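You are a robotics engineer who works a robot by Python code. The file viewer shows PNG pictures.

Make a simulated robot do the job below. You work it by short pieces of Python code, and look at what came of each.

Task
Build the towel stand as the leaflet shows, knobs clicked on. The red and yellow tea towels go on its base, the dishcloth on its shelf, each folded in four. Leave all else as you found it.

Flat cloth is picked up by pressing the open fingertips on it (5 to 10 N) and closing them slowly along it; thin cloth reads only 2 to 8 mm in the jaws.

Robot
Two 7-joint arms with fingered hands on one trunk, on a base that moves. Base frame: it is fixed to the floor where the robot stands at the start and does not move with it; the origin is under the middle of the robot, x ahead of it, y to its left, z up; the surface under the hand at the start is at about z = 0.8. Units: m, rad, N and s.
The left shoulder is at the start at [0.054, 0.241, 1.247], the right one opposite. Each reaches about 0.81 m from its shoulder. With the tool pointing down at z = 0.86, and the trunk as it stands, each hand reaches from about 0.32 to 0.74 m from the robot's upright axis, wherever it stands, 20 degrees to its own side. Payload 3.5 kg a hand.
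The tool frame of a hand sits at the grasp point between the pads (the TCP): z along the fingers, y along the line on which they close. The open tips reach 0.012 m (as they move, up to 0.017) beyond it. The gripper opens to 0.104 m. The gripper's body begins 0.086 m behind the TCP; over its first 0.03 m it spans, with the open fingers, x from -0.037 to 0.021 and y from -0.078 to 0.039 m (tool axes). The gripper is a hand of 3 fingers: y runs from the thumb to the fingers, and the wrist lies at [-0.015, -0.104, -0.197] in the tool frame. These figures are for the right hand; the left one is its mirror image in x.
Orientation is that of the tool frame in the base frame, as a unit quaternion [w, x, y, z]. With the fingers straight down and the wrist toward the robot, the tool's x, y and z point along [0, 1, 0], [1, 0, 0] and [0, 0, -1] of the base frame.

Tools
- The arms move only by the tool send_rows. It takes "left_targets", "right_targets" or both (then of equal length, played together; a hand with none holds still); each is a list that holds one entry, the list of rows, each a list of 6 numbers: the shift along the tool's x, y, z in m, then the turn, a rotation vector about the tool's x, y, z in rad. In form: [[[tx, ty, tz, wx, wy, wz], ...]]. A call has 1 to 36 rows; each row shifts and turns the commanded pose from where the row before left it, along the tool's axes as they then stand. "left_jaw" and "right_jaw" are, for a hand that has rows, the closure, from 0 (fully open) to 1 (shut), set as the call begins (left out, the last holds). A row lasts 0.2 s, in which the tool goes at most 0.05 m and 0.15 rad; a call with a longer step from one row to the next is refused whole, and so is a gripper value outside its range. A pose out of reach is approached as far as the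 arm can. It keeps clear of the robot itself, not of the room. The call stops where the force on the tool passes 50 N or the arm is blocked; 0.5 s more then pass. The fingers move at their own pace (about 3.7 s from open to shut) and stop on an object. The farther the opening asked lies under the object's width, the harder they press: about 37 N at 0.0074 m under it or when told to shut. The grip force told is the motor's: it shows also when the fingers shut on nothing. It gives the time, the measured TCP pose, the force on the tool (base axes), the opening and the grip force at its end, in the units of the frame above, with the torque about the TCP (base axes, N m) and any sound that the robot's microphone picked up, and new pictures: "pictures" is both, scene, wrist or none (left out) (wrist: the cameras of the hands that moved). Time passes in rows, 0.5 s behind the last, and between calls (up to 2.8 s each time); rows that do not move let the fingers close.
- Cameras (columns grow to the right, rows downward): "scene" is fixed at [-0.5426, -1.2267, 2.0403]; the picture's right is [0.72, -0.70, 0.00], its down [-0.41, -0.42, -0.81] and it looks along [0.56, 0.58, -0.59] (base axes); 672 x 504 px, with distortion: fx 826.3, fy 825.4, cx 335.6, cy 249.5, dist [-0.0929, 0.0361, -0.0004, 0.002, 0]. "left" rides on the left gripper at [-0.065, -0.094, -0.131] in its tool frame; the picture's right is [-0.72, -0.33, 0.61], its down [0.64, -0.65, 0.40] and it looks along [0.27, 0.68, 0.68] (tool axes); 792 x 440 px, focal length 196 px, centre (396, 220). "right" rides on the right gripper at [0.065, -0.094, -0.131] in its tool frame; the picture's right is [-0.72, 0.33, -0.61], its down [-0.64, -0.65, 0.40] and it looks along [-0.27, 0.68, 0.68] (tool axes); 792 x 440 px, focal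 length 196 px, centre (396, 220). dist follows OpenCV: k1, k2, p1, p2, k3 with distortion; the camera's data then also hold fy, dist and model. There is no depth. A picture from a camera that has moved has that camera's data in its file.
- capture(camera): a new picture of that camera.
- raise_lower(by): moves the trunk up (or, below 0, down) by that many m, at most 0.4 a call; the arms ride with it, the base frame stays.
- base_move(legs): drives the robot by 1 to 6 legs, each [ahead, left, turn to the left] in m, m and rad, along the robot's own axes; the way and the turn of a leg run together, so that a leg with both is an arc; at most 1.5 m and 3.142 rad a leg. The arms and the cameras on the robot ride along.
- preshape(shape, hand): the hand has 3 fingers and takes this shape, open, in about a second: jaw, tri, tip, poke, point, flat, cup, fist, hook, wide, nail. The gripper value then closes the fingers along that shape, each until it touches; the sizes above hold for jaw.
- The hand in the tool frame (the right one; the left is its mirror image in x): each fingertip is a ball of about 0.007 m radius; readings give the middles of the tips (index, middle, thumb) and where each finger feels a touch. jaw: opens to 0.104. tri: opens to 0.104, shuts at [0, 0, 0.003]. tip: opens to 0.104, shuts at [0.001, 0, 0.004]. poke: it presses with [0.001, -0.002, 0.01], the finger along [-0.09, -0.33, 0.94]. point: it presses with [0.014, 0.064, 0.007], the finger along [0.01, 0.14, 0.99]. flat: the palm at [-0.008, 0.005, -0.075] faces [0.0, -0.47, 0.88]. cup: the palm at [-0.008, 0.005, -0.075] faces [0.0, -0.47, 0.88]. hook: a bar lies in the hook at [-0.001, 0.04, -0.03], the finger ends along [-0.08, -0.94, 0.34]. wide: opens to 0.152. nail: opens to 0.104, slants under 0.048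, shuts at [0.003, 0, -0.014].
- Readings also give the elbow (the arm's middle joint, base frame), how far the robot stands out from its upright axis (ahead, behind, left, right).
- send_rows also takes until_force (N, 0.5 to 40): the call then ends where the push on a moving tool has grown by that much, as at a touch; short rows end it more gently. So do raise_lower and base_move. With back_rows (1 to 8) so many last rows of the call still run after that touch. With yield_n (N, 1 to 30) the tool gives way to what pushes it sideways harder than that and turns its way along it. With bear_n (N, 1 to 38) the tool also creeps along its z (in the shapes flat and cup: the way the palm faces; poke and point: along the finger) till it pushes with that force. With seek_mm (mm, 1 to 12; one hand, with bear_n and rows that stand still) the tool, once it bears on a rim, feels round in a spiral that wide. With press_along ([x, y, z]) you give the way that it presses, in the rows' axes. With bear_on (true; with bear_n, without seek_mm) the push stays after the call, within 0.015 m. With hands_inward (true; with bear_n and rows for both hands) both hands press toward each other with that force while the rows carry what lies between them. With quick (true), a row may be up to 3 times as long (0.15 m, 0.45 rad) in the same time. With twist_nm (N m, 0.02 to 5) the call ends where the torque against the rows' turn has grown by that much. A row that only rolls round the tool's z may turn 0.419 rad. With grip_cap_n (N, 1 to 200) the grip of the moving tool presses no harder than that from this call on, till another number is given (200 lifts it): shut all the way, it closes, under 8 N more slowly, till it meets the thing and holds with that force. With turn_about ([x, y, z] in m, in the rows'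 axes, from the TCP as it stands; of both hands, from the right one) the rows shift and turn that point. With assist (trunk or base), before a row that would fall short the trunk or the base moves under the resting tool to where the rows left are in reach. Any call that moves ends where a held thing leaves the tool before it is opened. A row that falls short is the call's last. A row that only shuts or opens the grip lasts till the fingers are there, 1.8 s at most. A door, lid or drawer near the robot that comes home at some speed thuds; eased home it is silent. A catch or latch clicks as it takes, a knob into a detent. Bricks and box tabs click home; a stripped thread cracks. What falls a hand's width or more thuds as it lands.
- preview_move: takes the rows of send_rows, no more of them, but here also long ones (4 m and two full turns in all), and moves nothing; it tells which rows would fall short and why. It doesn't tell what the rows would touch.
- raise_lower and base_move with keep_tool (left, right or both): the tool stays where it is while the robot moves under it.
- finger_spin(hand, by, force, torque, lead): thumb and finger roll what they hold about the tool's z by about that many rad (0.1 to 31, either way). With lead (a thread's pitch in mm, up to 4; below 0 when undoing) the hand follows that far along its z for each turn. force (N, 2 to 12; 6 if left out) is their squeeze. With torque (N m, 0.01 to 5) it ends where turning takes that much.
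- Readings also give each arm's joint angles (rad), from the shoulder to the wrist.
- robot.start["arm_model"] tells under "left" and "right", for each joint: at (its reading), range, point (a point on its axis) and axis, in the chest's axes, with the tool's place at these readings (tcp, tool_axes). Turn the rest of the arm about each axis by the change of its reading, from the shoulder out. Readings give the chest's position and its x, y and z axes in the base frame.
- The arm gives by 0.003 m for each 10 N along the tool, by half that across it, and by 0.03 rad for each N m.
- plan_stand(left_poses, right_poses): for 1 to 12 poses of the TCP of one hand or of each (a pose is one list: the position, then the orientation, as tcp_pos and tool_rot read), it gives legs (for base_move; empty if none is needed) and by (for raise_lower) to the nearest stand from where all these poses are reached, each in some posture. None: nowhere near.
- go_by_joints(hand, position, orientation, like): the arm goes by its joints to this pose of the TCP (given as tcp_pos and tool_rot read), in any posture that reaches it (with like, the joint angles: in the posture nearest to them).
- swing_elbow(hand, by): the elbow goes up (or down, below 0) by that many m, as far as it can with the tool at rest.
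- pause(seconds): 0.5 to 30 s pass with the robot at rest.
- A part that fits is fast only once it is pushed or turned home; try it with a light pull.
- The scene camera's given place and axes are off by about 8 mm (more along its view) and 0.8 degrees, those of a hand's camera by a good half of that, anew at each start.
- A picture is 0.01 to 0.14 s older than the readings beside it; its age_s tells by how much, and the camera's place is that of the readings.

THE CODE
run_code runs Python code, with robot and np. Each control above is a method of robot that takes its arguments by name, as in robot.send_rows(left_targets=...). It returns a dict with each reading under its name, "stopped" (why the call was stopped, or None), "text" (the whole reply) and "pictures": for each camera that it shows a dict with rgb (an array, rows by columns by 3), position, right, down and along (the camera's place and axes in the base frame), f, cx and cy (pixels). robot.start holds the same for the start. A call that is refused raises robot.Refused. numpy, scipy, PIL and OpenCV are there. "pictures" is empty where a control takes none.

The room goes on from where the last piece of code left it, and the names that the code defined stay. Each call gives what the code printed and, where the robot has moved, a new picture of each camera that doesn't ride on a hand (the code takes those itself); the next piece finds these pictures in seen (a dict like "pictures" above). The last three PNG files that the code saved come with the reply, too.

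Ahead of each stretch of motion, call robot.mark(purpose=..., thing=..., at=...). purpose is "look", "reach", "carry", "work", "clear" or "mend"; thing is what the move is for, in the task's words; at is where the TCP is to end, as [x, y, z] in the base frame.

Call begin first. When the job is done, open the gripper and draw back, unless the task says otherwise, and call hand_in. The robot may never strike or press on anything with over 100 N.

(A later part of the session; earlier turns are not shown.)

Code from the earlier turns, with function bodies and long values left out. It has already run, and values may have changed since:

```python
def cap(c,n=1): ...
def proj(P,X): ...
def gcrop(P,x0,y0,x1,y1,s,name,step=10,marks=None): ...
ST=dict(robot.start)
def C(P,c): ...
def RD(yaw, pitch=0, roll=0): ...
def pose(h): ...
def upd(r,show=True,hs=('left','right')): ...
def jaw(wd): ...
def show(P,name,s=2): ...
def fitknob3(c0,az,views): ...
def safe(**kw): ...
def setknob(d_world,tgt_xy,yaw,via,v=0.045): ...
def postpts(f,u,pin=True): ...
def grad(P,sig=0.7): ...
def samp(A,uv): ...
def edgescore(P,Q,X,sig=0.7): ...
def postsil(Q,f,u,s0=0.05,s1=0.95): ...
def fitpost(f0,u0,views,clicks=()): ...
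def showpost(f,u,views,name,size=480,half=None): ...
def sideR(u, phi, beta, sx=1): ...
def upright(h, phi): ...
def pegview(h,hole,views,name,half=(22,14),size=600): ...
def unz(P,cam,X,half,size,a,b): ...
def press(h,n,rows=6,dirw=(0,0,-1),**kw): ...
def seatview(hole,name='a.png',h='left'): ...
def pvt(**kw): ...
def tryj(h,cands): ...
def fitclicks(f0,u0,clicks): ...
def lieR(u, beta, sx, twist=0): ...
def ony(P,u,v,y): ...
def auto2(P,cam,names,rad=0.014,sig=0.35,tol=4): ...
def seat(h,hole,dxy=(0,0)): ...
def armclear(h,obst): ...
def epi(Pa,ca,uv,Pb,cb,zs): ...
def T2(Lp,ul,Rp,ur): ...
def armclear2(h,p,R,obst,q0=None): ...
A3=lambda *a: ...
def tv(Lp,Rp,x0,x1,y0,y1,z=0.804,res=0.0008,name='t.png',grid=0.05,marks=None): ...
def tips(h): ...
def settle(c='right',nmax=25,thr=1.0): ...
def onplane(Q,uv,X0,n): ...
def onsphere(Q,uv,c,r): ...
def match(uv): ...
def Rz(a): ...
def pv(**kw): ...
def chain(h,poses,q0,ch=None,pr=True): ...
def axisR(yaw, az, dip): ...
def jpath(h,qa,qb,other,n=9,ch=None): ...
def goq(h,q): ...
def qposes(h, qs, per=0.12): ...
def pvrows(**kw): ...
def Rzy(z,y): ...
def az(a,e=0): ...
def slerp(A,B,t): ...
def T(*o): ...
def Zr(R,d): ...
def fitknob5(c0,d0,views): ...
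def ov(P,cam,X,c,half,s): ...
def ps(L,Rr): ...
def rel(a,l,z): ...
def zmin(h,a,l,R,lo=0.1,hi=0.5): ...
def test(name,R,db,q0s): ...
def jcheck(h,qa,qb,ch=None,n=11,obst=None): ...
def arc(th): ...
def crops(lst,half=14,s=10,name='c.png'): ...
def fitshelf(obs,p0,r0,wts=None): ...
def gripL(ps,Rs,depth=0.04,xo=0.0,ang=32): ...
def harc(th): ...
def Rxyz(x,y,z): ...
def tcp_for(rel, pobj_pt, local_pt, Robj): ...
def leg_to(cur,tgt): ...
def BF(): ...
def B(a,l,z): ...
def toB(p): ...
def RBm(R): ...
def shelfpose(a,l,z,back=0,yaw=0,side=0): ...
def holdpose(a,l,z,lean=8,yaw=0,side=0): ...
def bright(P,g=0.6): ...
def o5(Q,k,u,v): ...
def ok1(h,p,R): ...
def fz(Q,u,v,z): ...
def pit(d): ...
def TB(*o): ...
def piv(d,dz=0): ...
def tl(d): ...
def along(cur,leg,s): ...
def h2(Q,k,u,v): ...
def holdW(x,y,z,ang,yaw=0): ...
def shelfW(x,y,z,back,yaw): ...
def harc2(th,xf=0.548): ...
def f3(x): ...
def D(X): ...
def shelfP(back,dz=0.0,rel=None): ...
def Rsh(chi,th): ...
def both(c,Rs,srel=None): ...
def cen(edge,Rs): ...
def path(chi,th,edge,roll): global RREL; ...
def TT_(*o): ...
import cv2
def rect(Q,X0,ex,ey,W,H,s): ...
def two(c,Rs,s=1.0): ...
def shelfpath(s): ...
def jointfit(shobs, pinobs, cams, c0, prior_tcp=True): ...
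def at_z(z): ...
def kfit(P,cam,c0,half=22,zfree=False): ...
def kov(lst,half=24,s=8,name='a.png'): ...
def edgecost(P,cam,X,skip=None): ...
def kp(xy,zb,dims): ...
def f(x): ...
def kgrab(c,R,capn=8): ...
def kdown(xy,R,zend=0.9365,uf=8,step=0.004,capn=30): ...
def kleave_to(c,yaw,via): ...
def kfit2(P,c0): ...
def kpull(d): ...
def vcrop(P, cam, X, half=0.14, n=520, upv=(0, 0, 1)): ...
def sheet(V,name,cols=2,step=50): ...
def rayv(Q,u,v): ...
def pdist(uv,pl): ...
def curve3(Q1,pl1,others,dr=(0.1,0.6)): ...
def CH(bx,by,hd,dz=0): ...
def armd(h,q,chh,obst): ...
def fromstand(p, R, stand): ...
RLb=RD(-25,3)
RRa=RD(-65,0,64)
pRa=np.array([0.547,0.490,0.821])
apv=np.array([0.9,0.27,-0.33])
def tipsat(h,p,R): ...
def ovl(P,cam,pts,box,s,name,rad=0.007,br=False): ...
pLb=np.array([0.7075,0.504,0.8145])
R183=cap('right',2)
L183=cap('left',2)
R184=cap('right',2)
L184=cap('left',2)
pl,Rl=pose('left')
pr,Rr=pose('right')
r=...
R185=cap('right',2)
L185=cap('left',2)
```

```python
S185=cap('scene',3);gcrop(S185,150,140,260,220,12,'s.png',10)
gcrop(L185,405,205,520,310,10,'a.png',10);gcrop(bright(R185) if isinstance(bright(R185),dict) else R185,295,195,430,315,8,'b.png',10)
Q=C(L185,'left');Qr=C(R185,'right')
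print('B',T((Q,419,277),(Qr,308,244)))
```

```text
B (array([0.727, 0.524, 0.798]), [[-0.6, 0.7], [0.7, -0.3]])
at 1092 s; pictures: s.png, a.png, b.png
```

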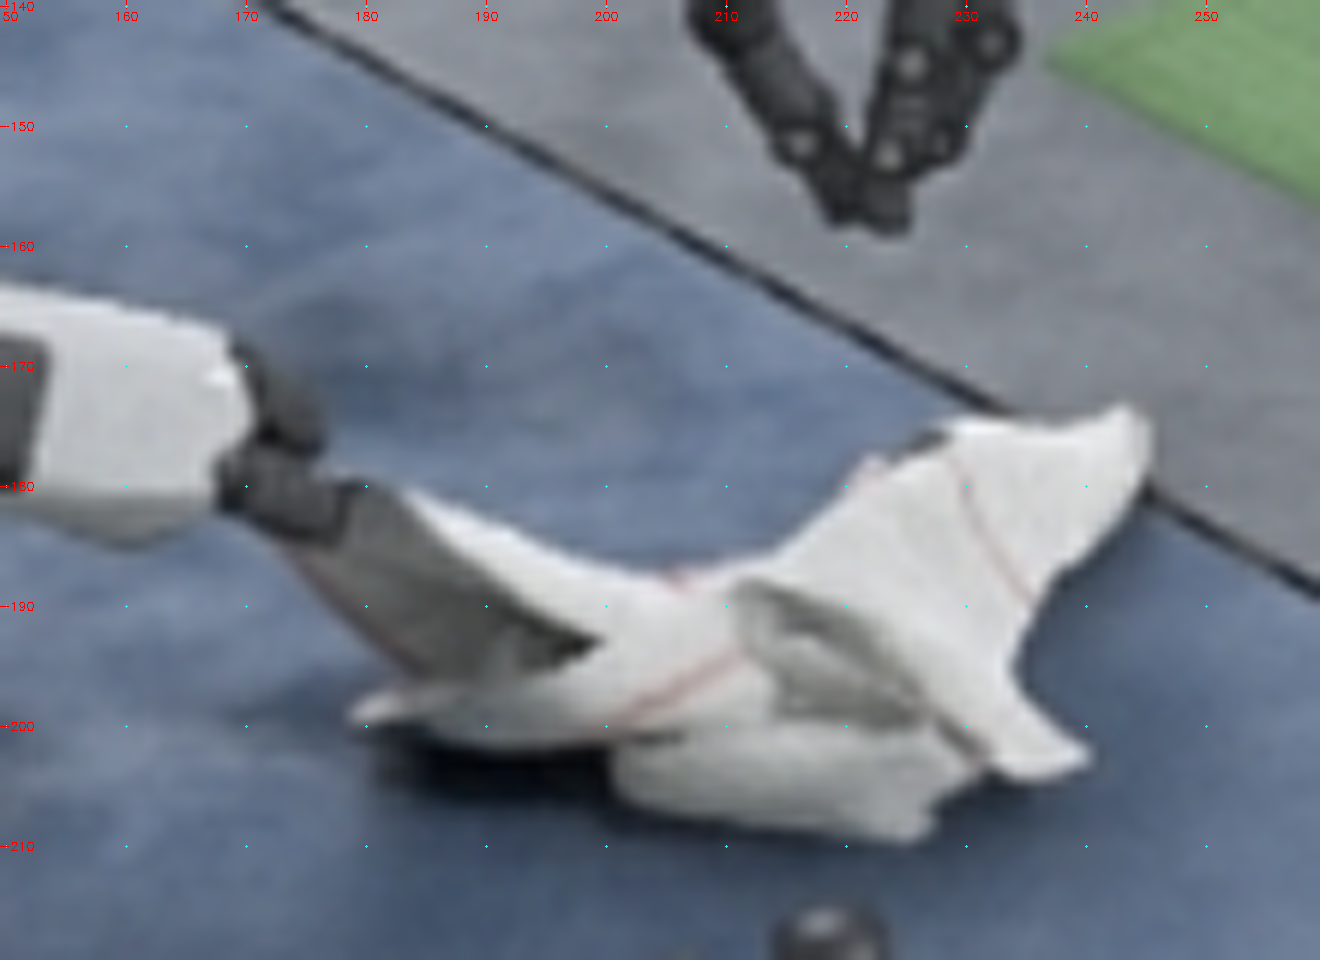

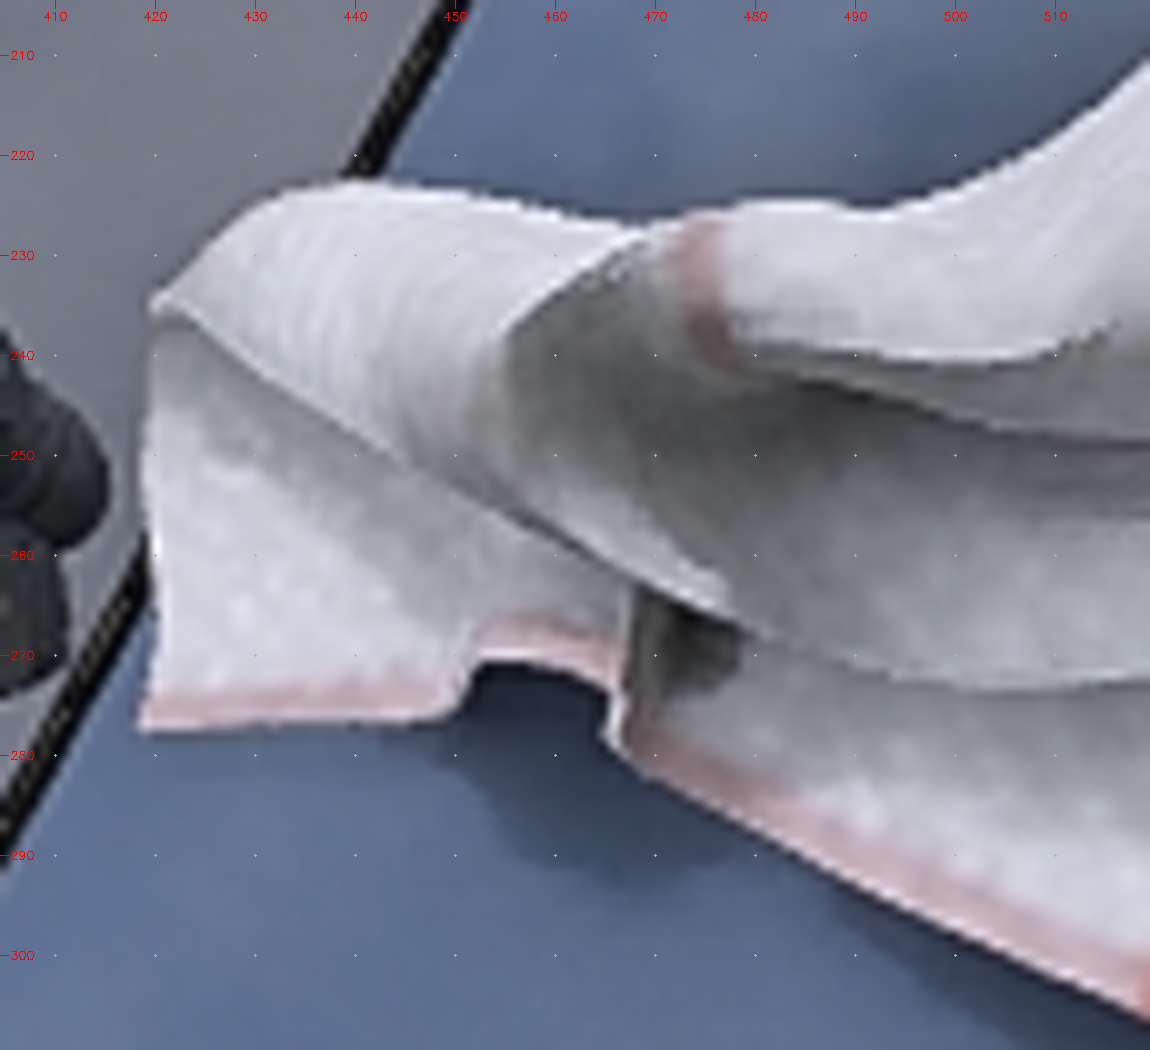

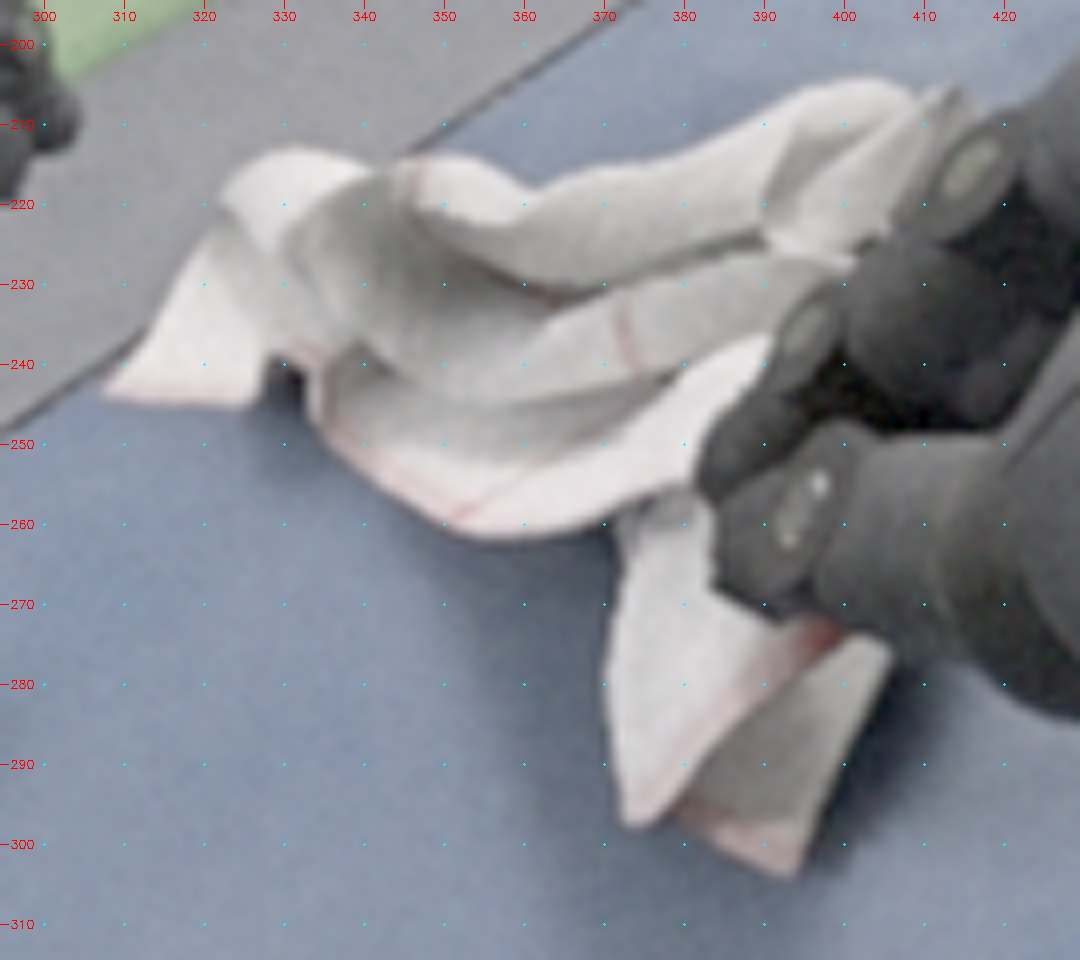

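```python
bx,by,bh=ST['robot x, y, heading'];c2=CH(bx,by,np.degrees(bh),0.09)
pl,Rl=pose('left');pr,Rr=pose('right');print(toB(pl),toB(pr))
HR=(B(0.54,0.02,1.255),RBm(RD(-10,0,15)));HL=(B(0.45,0.26,1.02),RBm(RD(40,0,-80)))
print(f3(HR[0]),f3(HL[0]))
WR=[(pr+[0,-0.01,0.16+0.08],slerp(Rr,HR[1],0.5)),HR]
WL=[(B(0.58,0.31,1.05),slerp(Rl,HL[1],0.45)),HL]
_=chain('right',[(pr+[0,0,0.16],Rr)]+WR,ST['right_joint angles'],c2);_=chain('left',[(pl+[0,0,0.16],Rl)]+WL,ST['left_joint angles'],c2)
```

```text
[0.68594506 0.2896633  0.8801    ] [0.52523904 0.18641629 0.89      ]
[0.449, 0.339, 1.255] [0.475, 0.594, 1.02]
[0.51  0.495 1.05 ] [ 1.   -0.21 -1.49  1.23 -0.11 -1.31  2.57] 0.0 0.0 elbow [0.13 0.31 1.18] forearm down 4
[0.51  0.485 1.13 ] [ 1.25 -0.18 -1.36  1.32  0.32 -1.42  2.02] 0.0 0.0 elbow [0.16 0.28 1.25] forearm down -7
[0.449 0.339 1.255] [ 1.52  0.18 -1.12  1.56  0.82 -1.67  1.42] 0.0 0.0 elbow [0.14 0.17 1.33] forearm down -24
[0.7   0.515 1.04 ] [ 1.08  0.34 -0.5   0.78  0.67 -1.01  0.03] 0.0 0.0 elbow [0.37 0.73 1.22] forearm down -2
[0.614 0.581 1.05 ] [ 0.39  0.47  0.04  1.57  0.85 -0.98  0.38] 0.0 0.0 elbow [0.26 0.83 1.1 ] forearm down -15
[0.475 0.594 1.02 ] [-0.23  0.01  0.33  1.9   1.29 -0.57  0.25] 0.0 0.0 elbow [0.05 0.8  1.05] forearm down 2
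at 1092 s; pictures: none, as the robot has not moved
```

```python
robot.mark(purpose='work',thing='dishcloth',at=[float(v) for v in HR[0]])
r=upd(robot.raise_lower(by=0.16),True,('left','right'));print(r['chest position'])
assert not r['stopped']
pl,Rl=pose('left');pr,Rr=pose('right')
WR=[(pr+[-0.01,-0.03,0.10],slerp(Rr,HR[1],0.5)),HR]
WL=[(B(0.58,0.32,1.05),slerp(Rl,HL[1],0.45)),HL]
r=safe(left=WL,right=WR,v=0.03,w=0.11,left_jaw=jaw(0.05))
print(r['left_joint angles'],r['right_joint angles'],r['right_fingertips'])
settle('left')
R186=cap('right',2);L186=cap('left',2);S186=cap('scene',2)
show(R186,'r.png',2);show(L186,'l.png',2);gcrop(S186,110,20,300,240,5,'s.png',20)
```

```text
t 1094.6 stopped: None
  left [0.7    0.5153 1.0381] yaw -29.9 z [-0.01 -0.09 -1.  ] F [1.5, 0.8, -1.1] w 0.0 g 2.8
  right [0.5106 0.4948 1.0483] yaw -65.0 z [ 0.72  0.33 -0.61] F [1.0, 0.7, 0.3] w 0.0 g 27.7
[-0.0302, 0.5541, 1.3467]
t 1098.6 stopped: None
  left [0.4746 0.5943 1.0207] yaw 13.7 z [ 0.23 -0.96 -0.17] F [-1.3, 3.9, -4.3] w 0.0506 g 0.0
  right [0.4489 0.3396 1.2568] yaw -36.5 z [ 0.15  0.21 -0.97] F [0.6, 0.9, -0.7] w 0.0 g 27.5
  | left joints allow a turn about the tool's z of: [0.0, 0.0] | right joints allow a turn about the tool's z of: [1.222, -2.094]
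[-0.297, 0.216, 0.182, 1.904, 1.342, -0.349, 0.372] [1.703, 0.22, -1.363, 1.527, 1.031, -1.504, 1.532] [[0.0063, 0.002, 0.0043], [-0.0097, -0.0007, 0.0029], [-0.0003, -0.004, 0.003]]
settled after 15 t None 0
at 1104 s; pictures: scene, r.png, l.png, s.png
```

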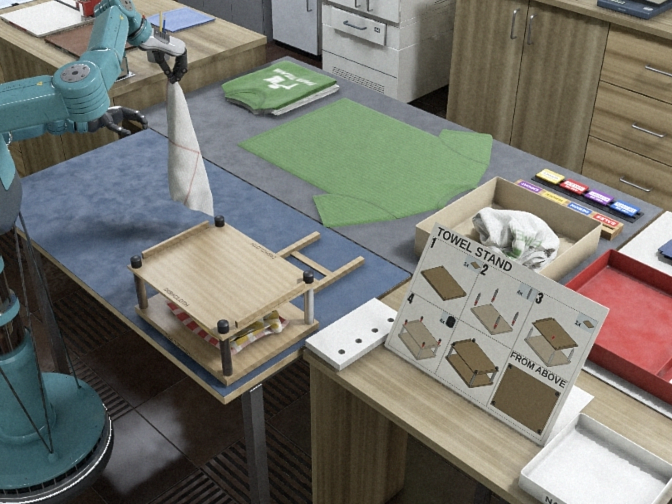

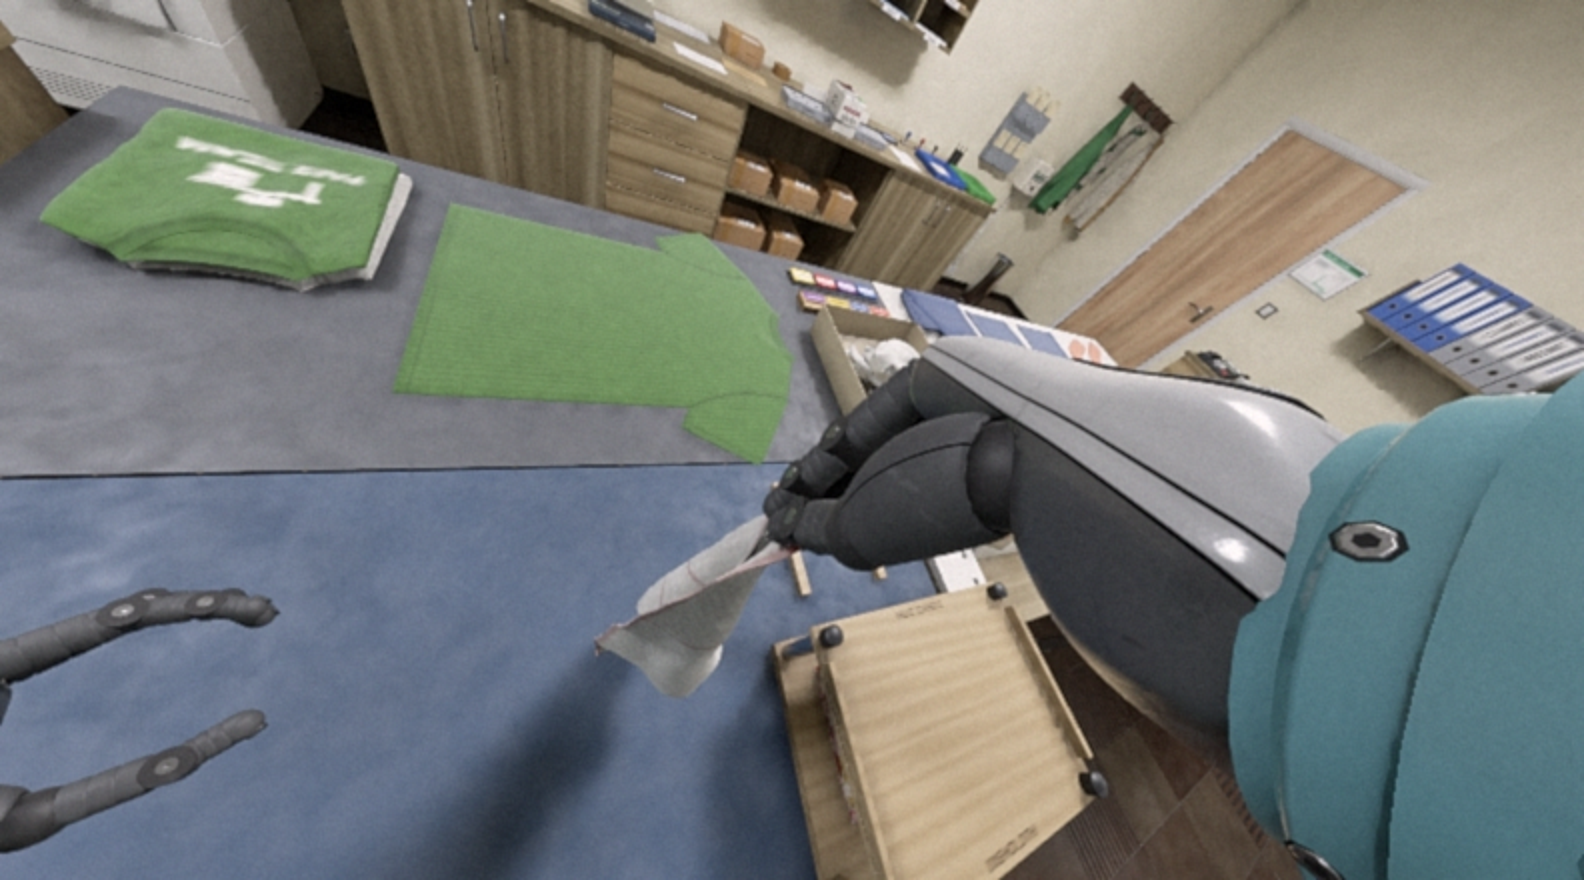

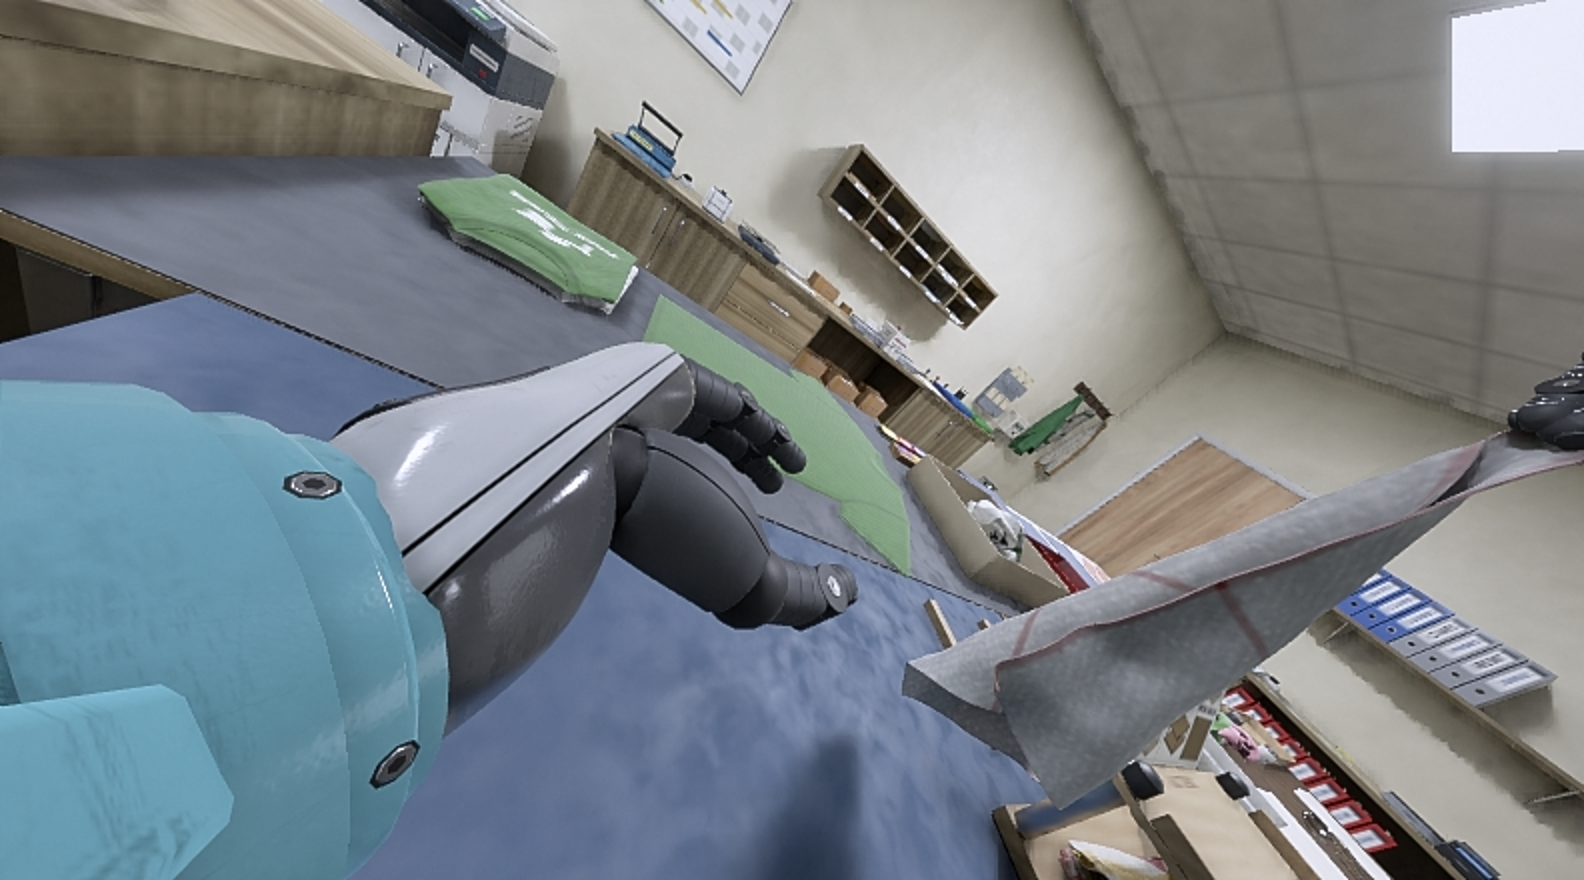

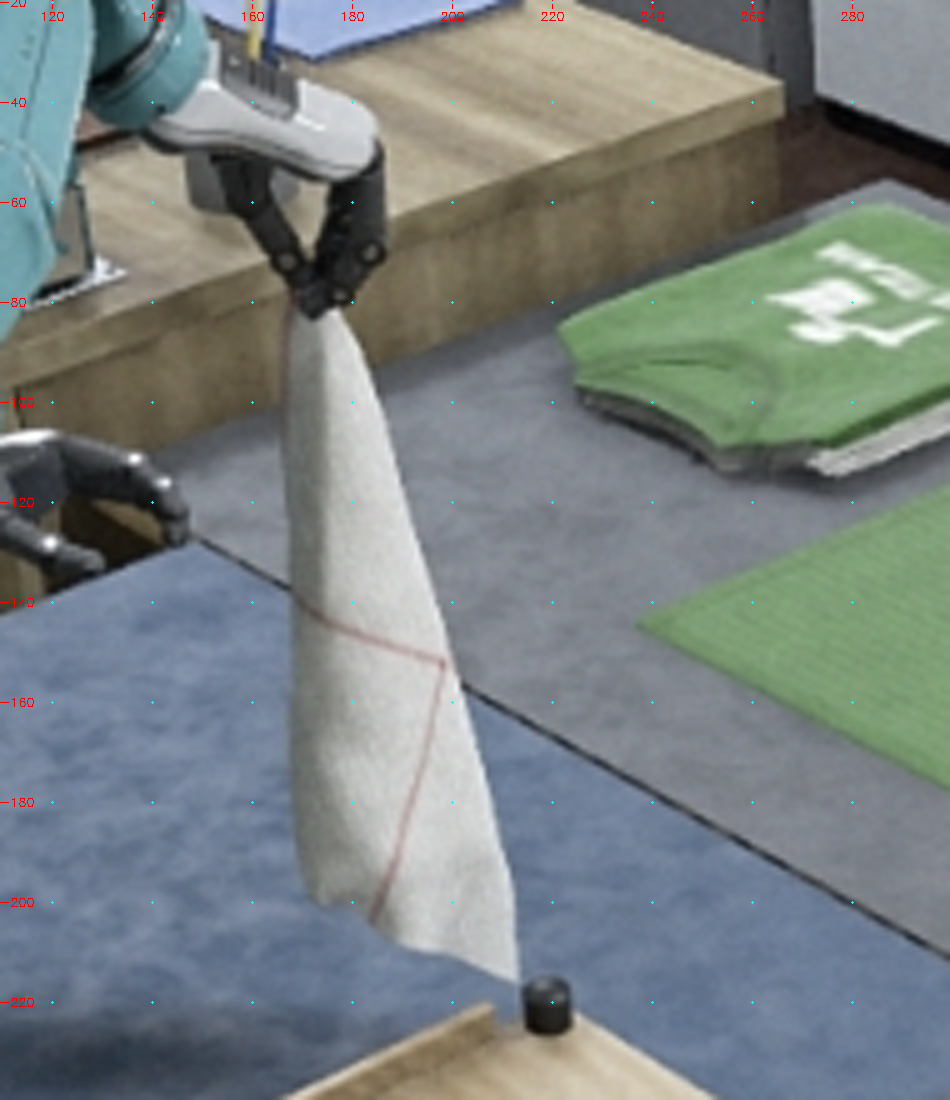

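```python
def vview(P,cam,X,hw,hh,s,upv=(0,0,1),g=0.75):
    Q=C(P,cam);o=np.array(Q['position']);d=np.array(X,float)-o;D=np.linalg.norm(d);a=d/D
    rt=np.cross(a,upv);rt/=np.linalg.norm(rt);dn=np.cross(a,rt)
    f=s*D;W_,H_=int(2*hw*s),int(2*hh*s);uu,vv=np.meshgrid(np.arange(W_)-W_/2,np.arange(H_)-H_/2)
    W=o+(a[None,None]+uu[...,None]/f*rt+vv[...,None]/f*dn)
    uv=proj(Q,W.reshape(-1,3))[0].reshape(uu.shape+(2,)).astype(np.float32)
    im=cv2.remap(P['rgb'],uv[...,0],uv[...,1],cv2.INTER_CUBIC);im=(255*(im/255.)**g).astype(np.uint8)
    return dict(rgb=im,position=o,right=rt,down=dn,along=a,f=f,cx=W_/2,cy=H_/2)
R186=cap('right',4);L186=cap('left',4)
Xc=[0.455,0.36,1.05]
VH={'L':vview(L186,'left',Xc,0.12,0.24,2300),'R':vview(R186,'right',Xc,0.12,0.24,2300)}
sheet(VH,'a.png',2)
gcrop(R186,285,245,405,360,10,'b.png',10)
```

```text
at 1104 s; pictures: a.png, b.png
```

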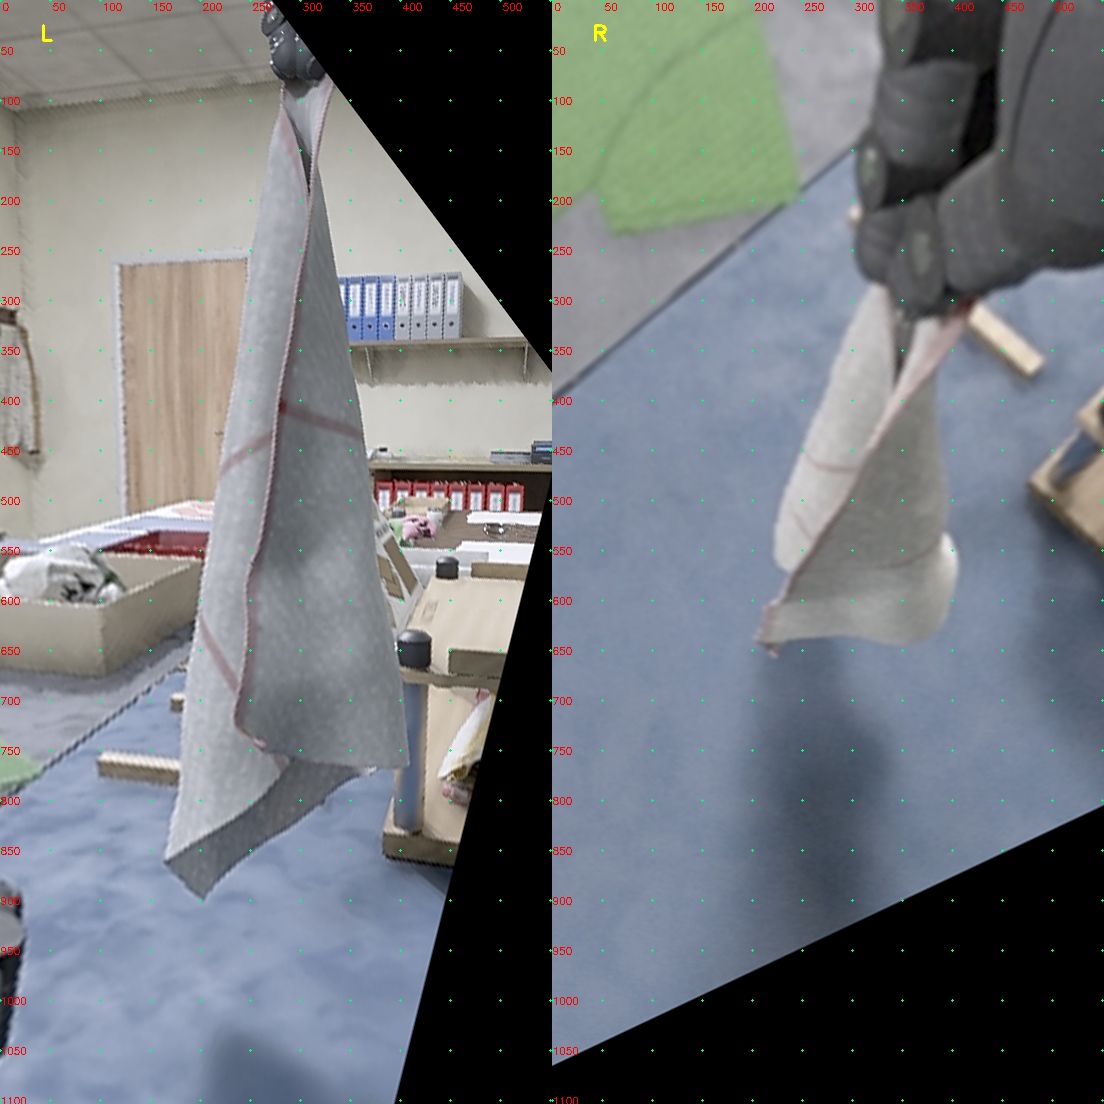

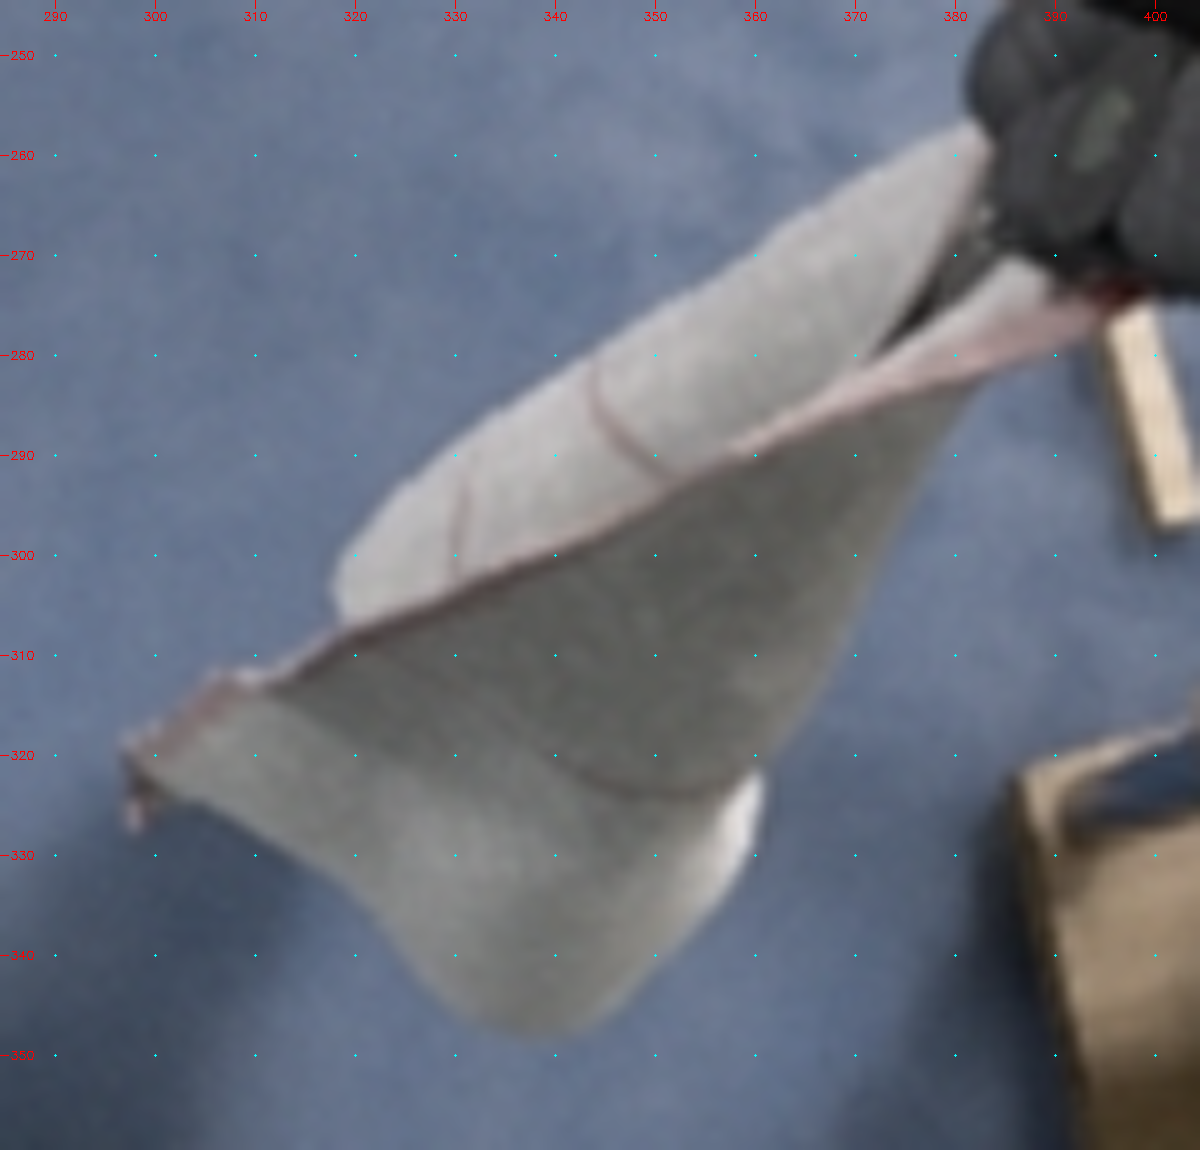

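```python
Qr=C(R186,'right');VL=VH['L']
hemL=[(330,85),(308,190),(295,320),(283,408),(268,510),(252,570),(250,640),(240,700),(237,722),(262,745),(289,765)]
hemR=[(397,274),(375,282),(355,291),(338,300),(320,308),(311,313),(306,312.5),(298,320),(298,327.5)]
print('hem');H3=curve3(VL,hemL,[(Qr,hemR)],dr=(0.15,0.6))
botL=[(300,762),(330,765),(360,767),(400,766)];botR=[(299,323),(305,325),(320,333),(327,342),(338,348.5),(350,341),(358,332),(361,323)]
print('bottom');B3=curve3(VL,botL,[(Qr,botR)],dr=(0.15,0.6))
print('tip',T((VL,289,765),(Qr,298,327.5)))
print('inner roll',T((VL,165,860),(Qr,318,303)))
gcrop(L186,485,300,560,410,12,'a.png',5)
print(pose('left')[0],f3(VL['position']))
```

```text
hem
[0.438  0.3391 1.243 ] 0.0
[0.4293 0.4072 1.1843] 0.0
[0.4614 0.3074 1.1535] 0.0
[0.4735 0.2863 1.1124] 0.0
[0.4886 0.2642 1.0566] 0.0
[0.4547 0.3938 1.0483] 0.0
[0.5141 0.2216 0.9677] 0.0
[0.5242 0.2131 0.9236] 0.0
[0.5299 0.2037 0.9041] 0.0
[0.4472 0.4049 0.9807] 0.0
[0.4374 0.4004 0.9717] 6.2
bottom
[0.4388 0.3781 0.963 ] 0.1
[0.4287 0.3653 0.9574] 0.0
[0.431  0.2805 0.9188] 0.0
[0.4035 0.3238 0.9421] 0.0
tip (array([0.442, 0.404, 0.973]), [[-13.0, -1.8], [0.7, 3.1]])
inner roll (array([0.504, 0.364, 0.898]), [[11.7, 1.4], [-1.0, -2.4]])
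[0.4746 0.5943 1.0207] [0.356, 0.687, 1.108]
at 1104 s; pictures: a.png
```

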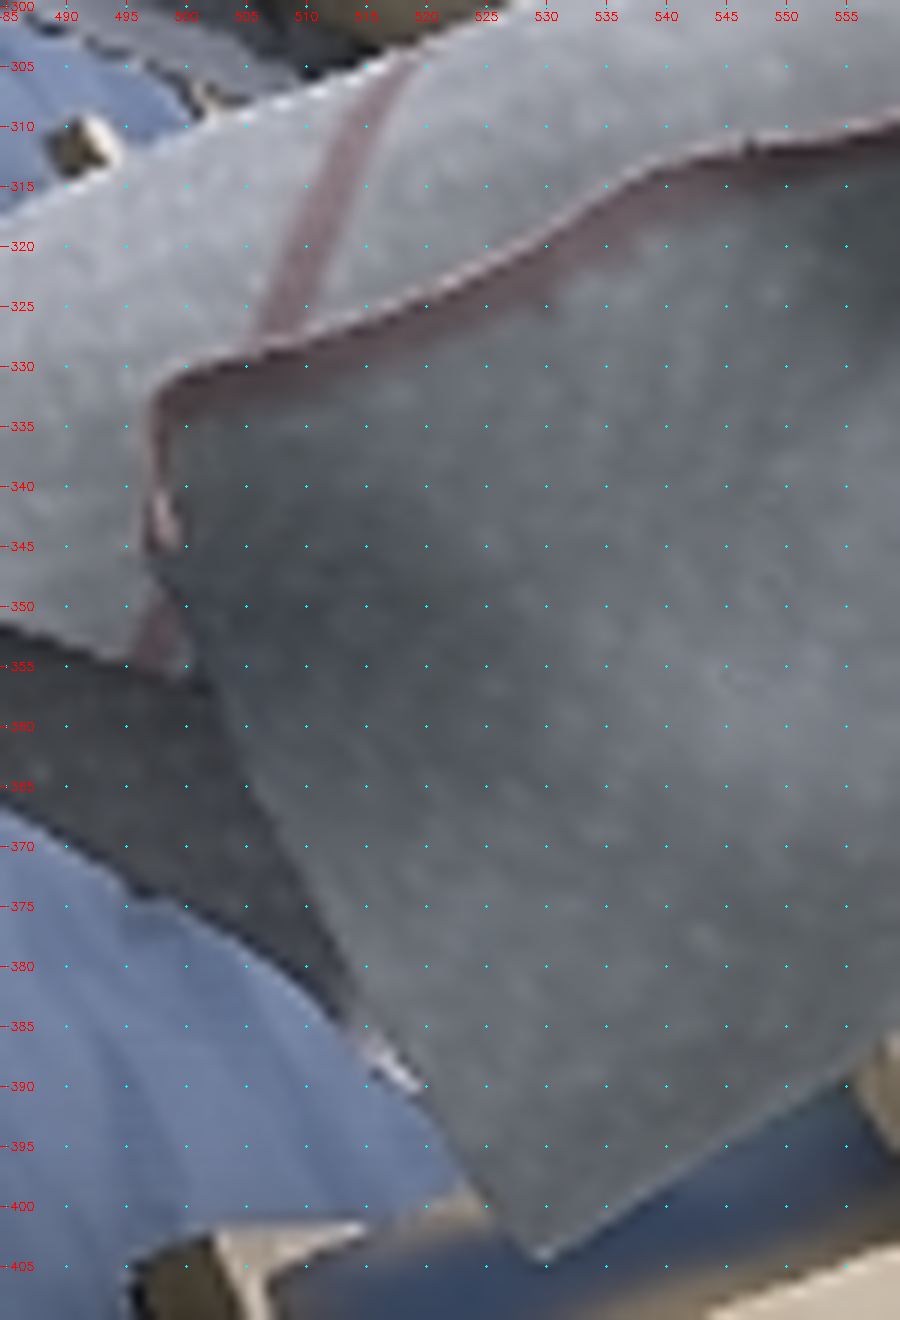

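```python
Ql=C(L186,'left')
print('tip',T((Ql,498,345),(Qr,298,327.5)))
print('bend',T((Ql,498,331.5),(Qr,297.5,319)))
print('bump',T((Ql,540,312.5),(Qr,306,312)))
print('cross',T((VL,283,408),(Qr,321,308)))
print('hem');H3=curve3(Ql,[(560,309),(540,312.5),(525,322),(510,328),(498,331.5),(498,345)],[(Qr,hemR)],dr=(0.28,0.37))
print('bottom');B3=curve3(Ql,[(500,351),(504,361),(510,374),(518,388),(529,404)],[(Qr,botR)],dr=(0.29,0.40))
print('roll stripe');_=curve3(Ql,[(517,305),(512,316),(508,327)],[(Qr,[(331,292),(330.5,298),(330,303)])],dr=(0.28,0.45))
```

```text
tip (array([0.446, 0.405, 0.98 ]), [[0.1, 0.2], [-0.0, -0.2]])
bend (array([0.458, 0.406, 0.989]), [[0.1, 0.2], [-0.0, -0.1]])
bump (array([0.457, 0.396, 1.044]), [[0.0, 0.0], [-0.0, -0.0]])
cross (array([0.446, 0.383, 1.111]), [[-1.3, -0.2], [0.1, 0.4]])
hem
[0.4479 0.4034 1.0656] 0.0
[0.4569 0.3964 1.0445] 0.5
[0.4542 0.4022 1.0245] 0.0
[0.4643 0.3806 0.9964] 0.0
[0.466  0.3862 0.9809] 0.0
[0.4466 0.4051 0.98  ] 0.1
bottom
[0.4453 0.3882 0.9709] 0.1
[0.4375 0.3763 0.9639] 0.0
[0.4261 0.3637 0.9571] 0.1
[0.413  0.3529 0.9531] 0.0
[0.3986 0.3353 0.9484] 1.0
roll stripe
[0.4942 0.3547 1.0153] 3.2
[0.4868 0.3508 0.9982] 0.0
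[0.4773 0.3506 0.9836] 0.1
at 1104 s; pictures: none, as the robot has not moved
```

```python
RLd=RD(-10,0,-80);pLd=np.array([0.4535,0.388,0.995])
pl,Rl=pose('left')
W=[(pLd-RLd[:,2]*0.09,slerp(Rl,RLd,0.7)),(pLd-RLd[:,2]*0.04,RLd),(pLd,RLd)]
robot.mark(purpose='reach',thing='dishcloth',at=[float(v) for v in pLd])
r=safe(left=W,v=0.025,blend=0.02,left_jaw=jaw(0.044))
print(r['left_joint angles'])
R187=cap('right',2);L187=cap('left',2)
ovl(R187,'right',[],(250,260,370,360),9,'b.png',br=True);ovl(L187,'left',[],(340,150,560,350),5,'a.png',br=True)
```

```text
t 1106.8 stopped: None
  left [0.4529 0.3877 0.9954] yaw -10.1 z [-0.17 -0.97 -0.17] F [-1.7, 5.0, -5.1] w 0.0438 g 0.1
  | left joints allow a turn about the tool's z of: [0.0, 0.0]
[0.161, 0.215, -0.305, 1.471, 1.548, -0.363, 0.124]
at 1107 s; pictures: scene, b.png, a.png
```

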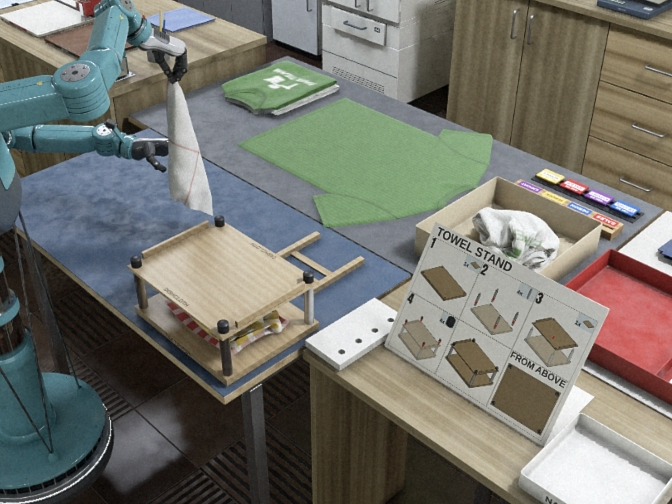

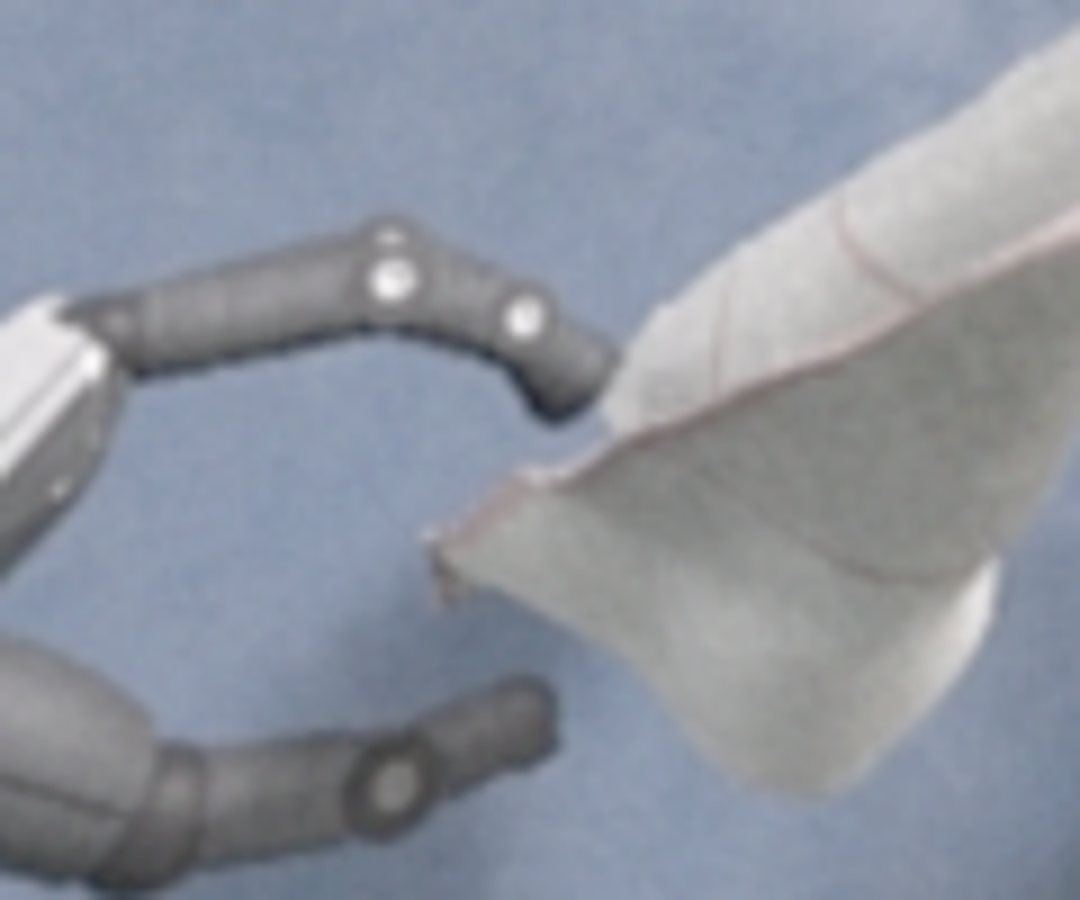

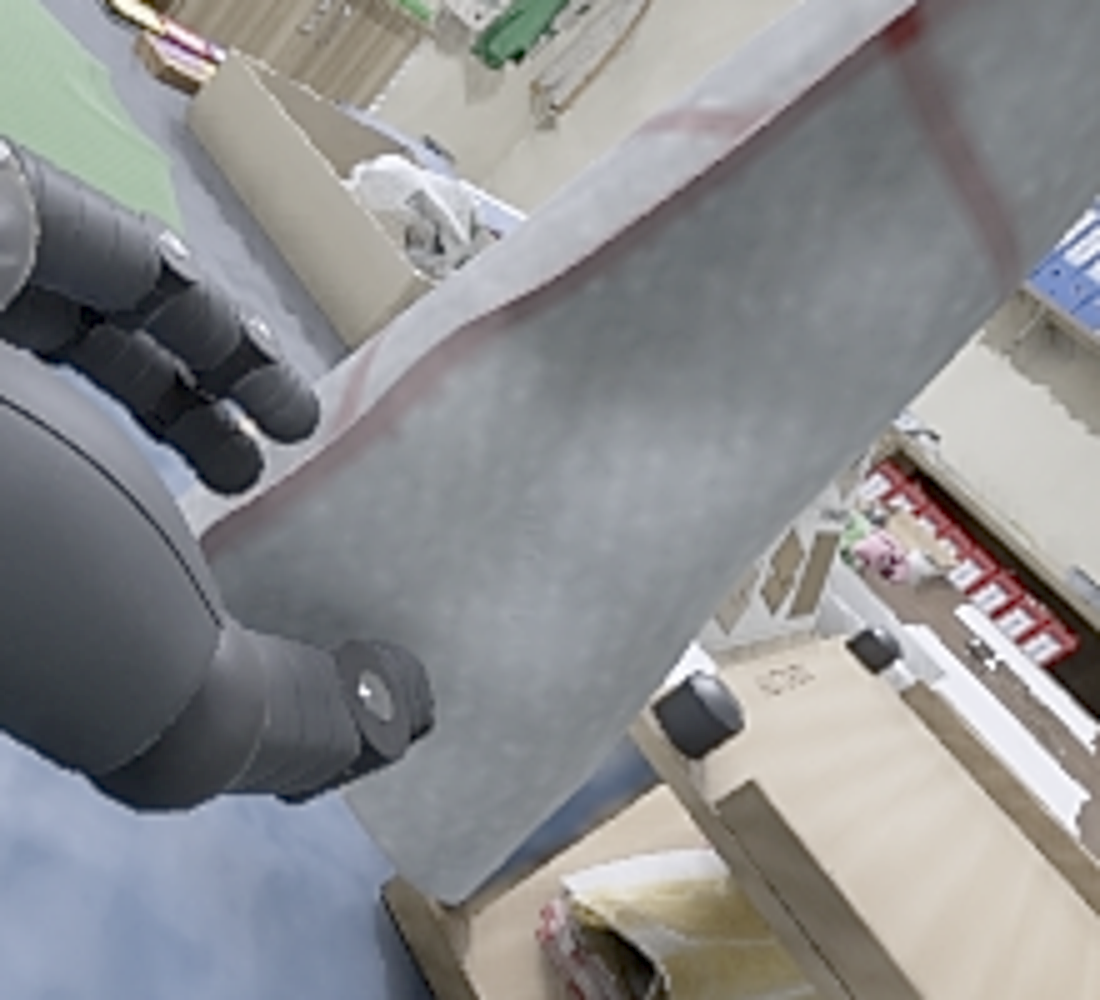

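```python
r=upd(robot.send_rows(left_targets=[[[0.]*6]*2],left_jaw=1.0,grip_cap_n=28),True,('left',));print(r['left_fingertips'])
R188=cap('right',2);L188=cap('left',2)
ovl(R188,'right',[],(250,260,370,360),9,'b.png',br=True);ovl(L188,'left',[],(340,150,560,350),5,'a.png',br=True)
```

```text
t 1109.6 stopped: None
  left [0.4528 0.3881 0.9954] yaw -10.1 z [-0.17 -0.97 -0.17] F [-1.8, 4.7, -4.9] w 0.0 g 28.2
  | left_mean force: [-1.86, 4.91, -5.01] | right_mean force: [0.73, 0.85, -0.76] | left joints allow a turn about the tool's z of: [0.0, 0.0]
[[-0.0065, 0.0028, 0.0046], [0.0107, 0.0001, 0.0043], [0.0, -0.0058, 0.0036]]
at 1111 s; pictures: scene, b.png, a.png
```

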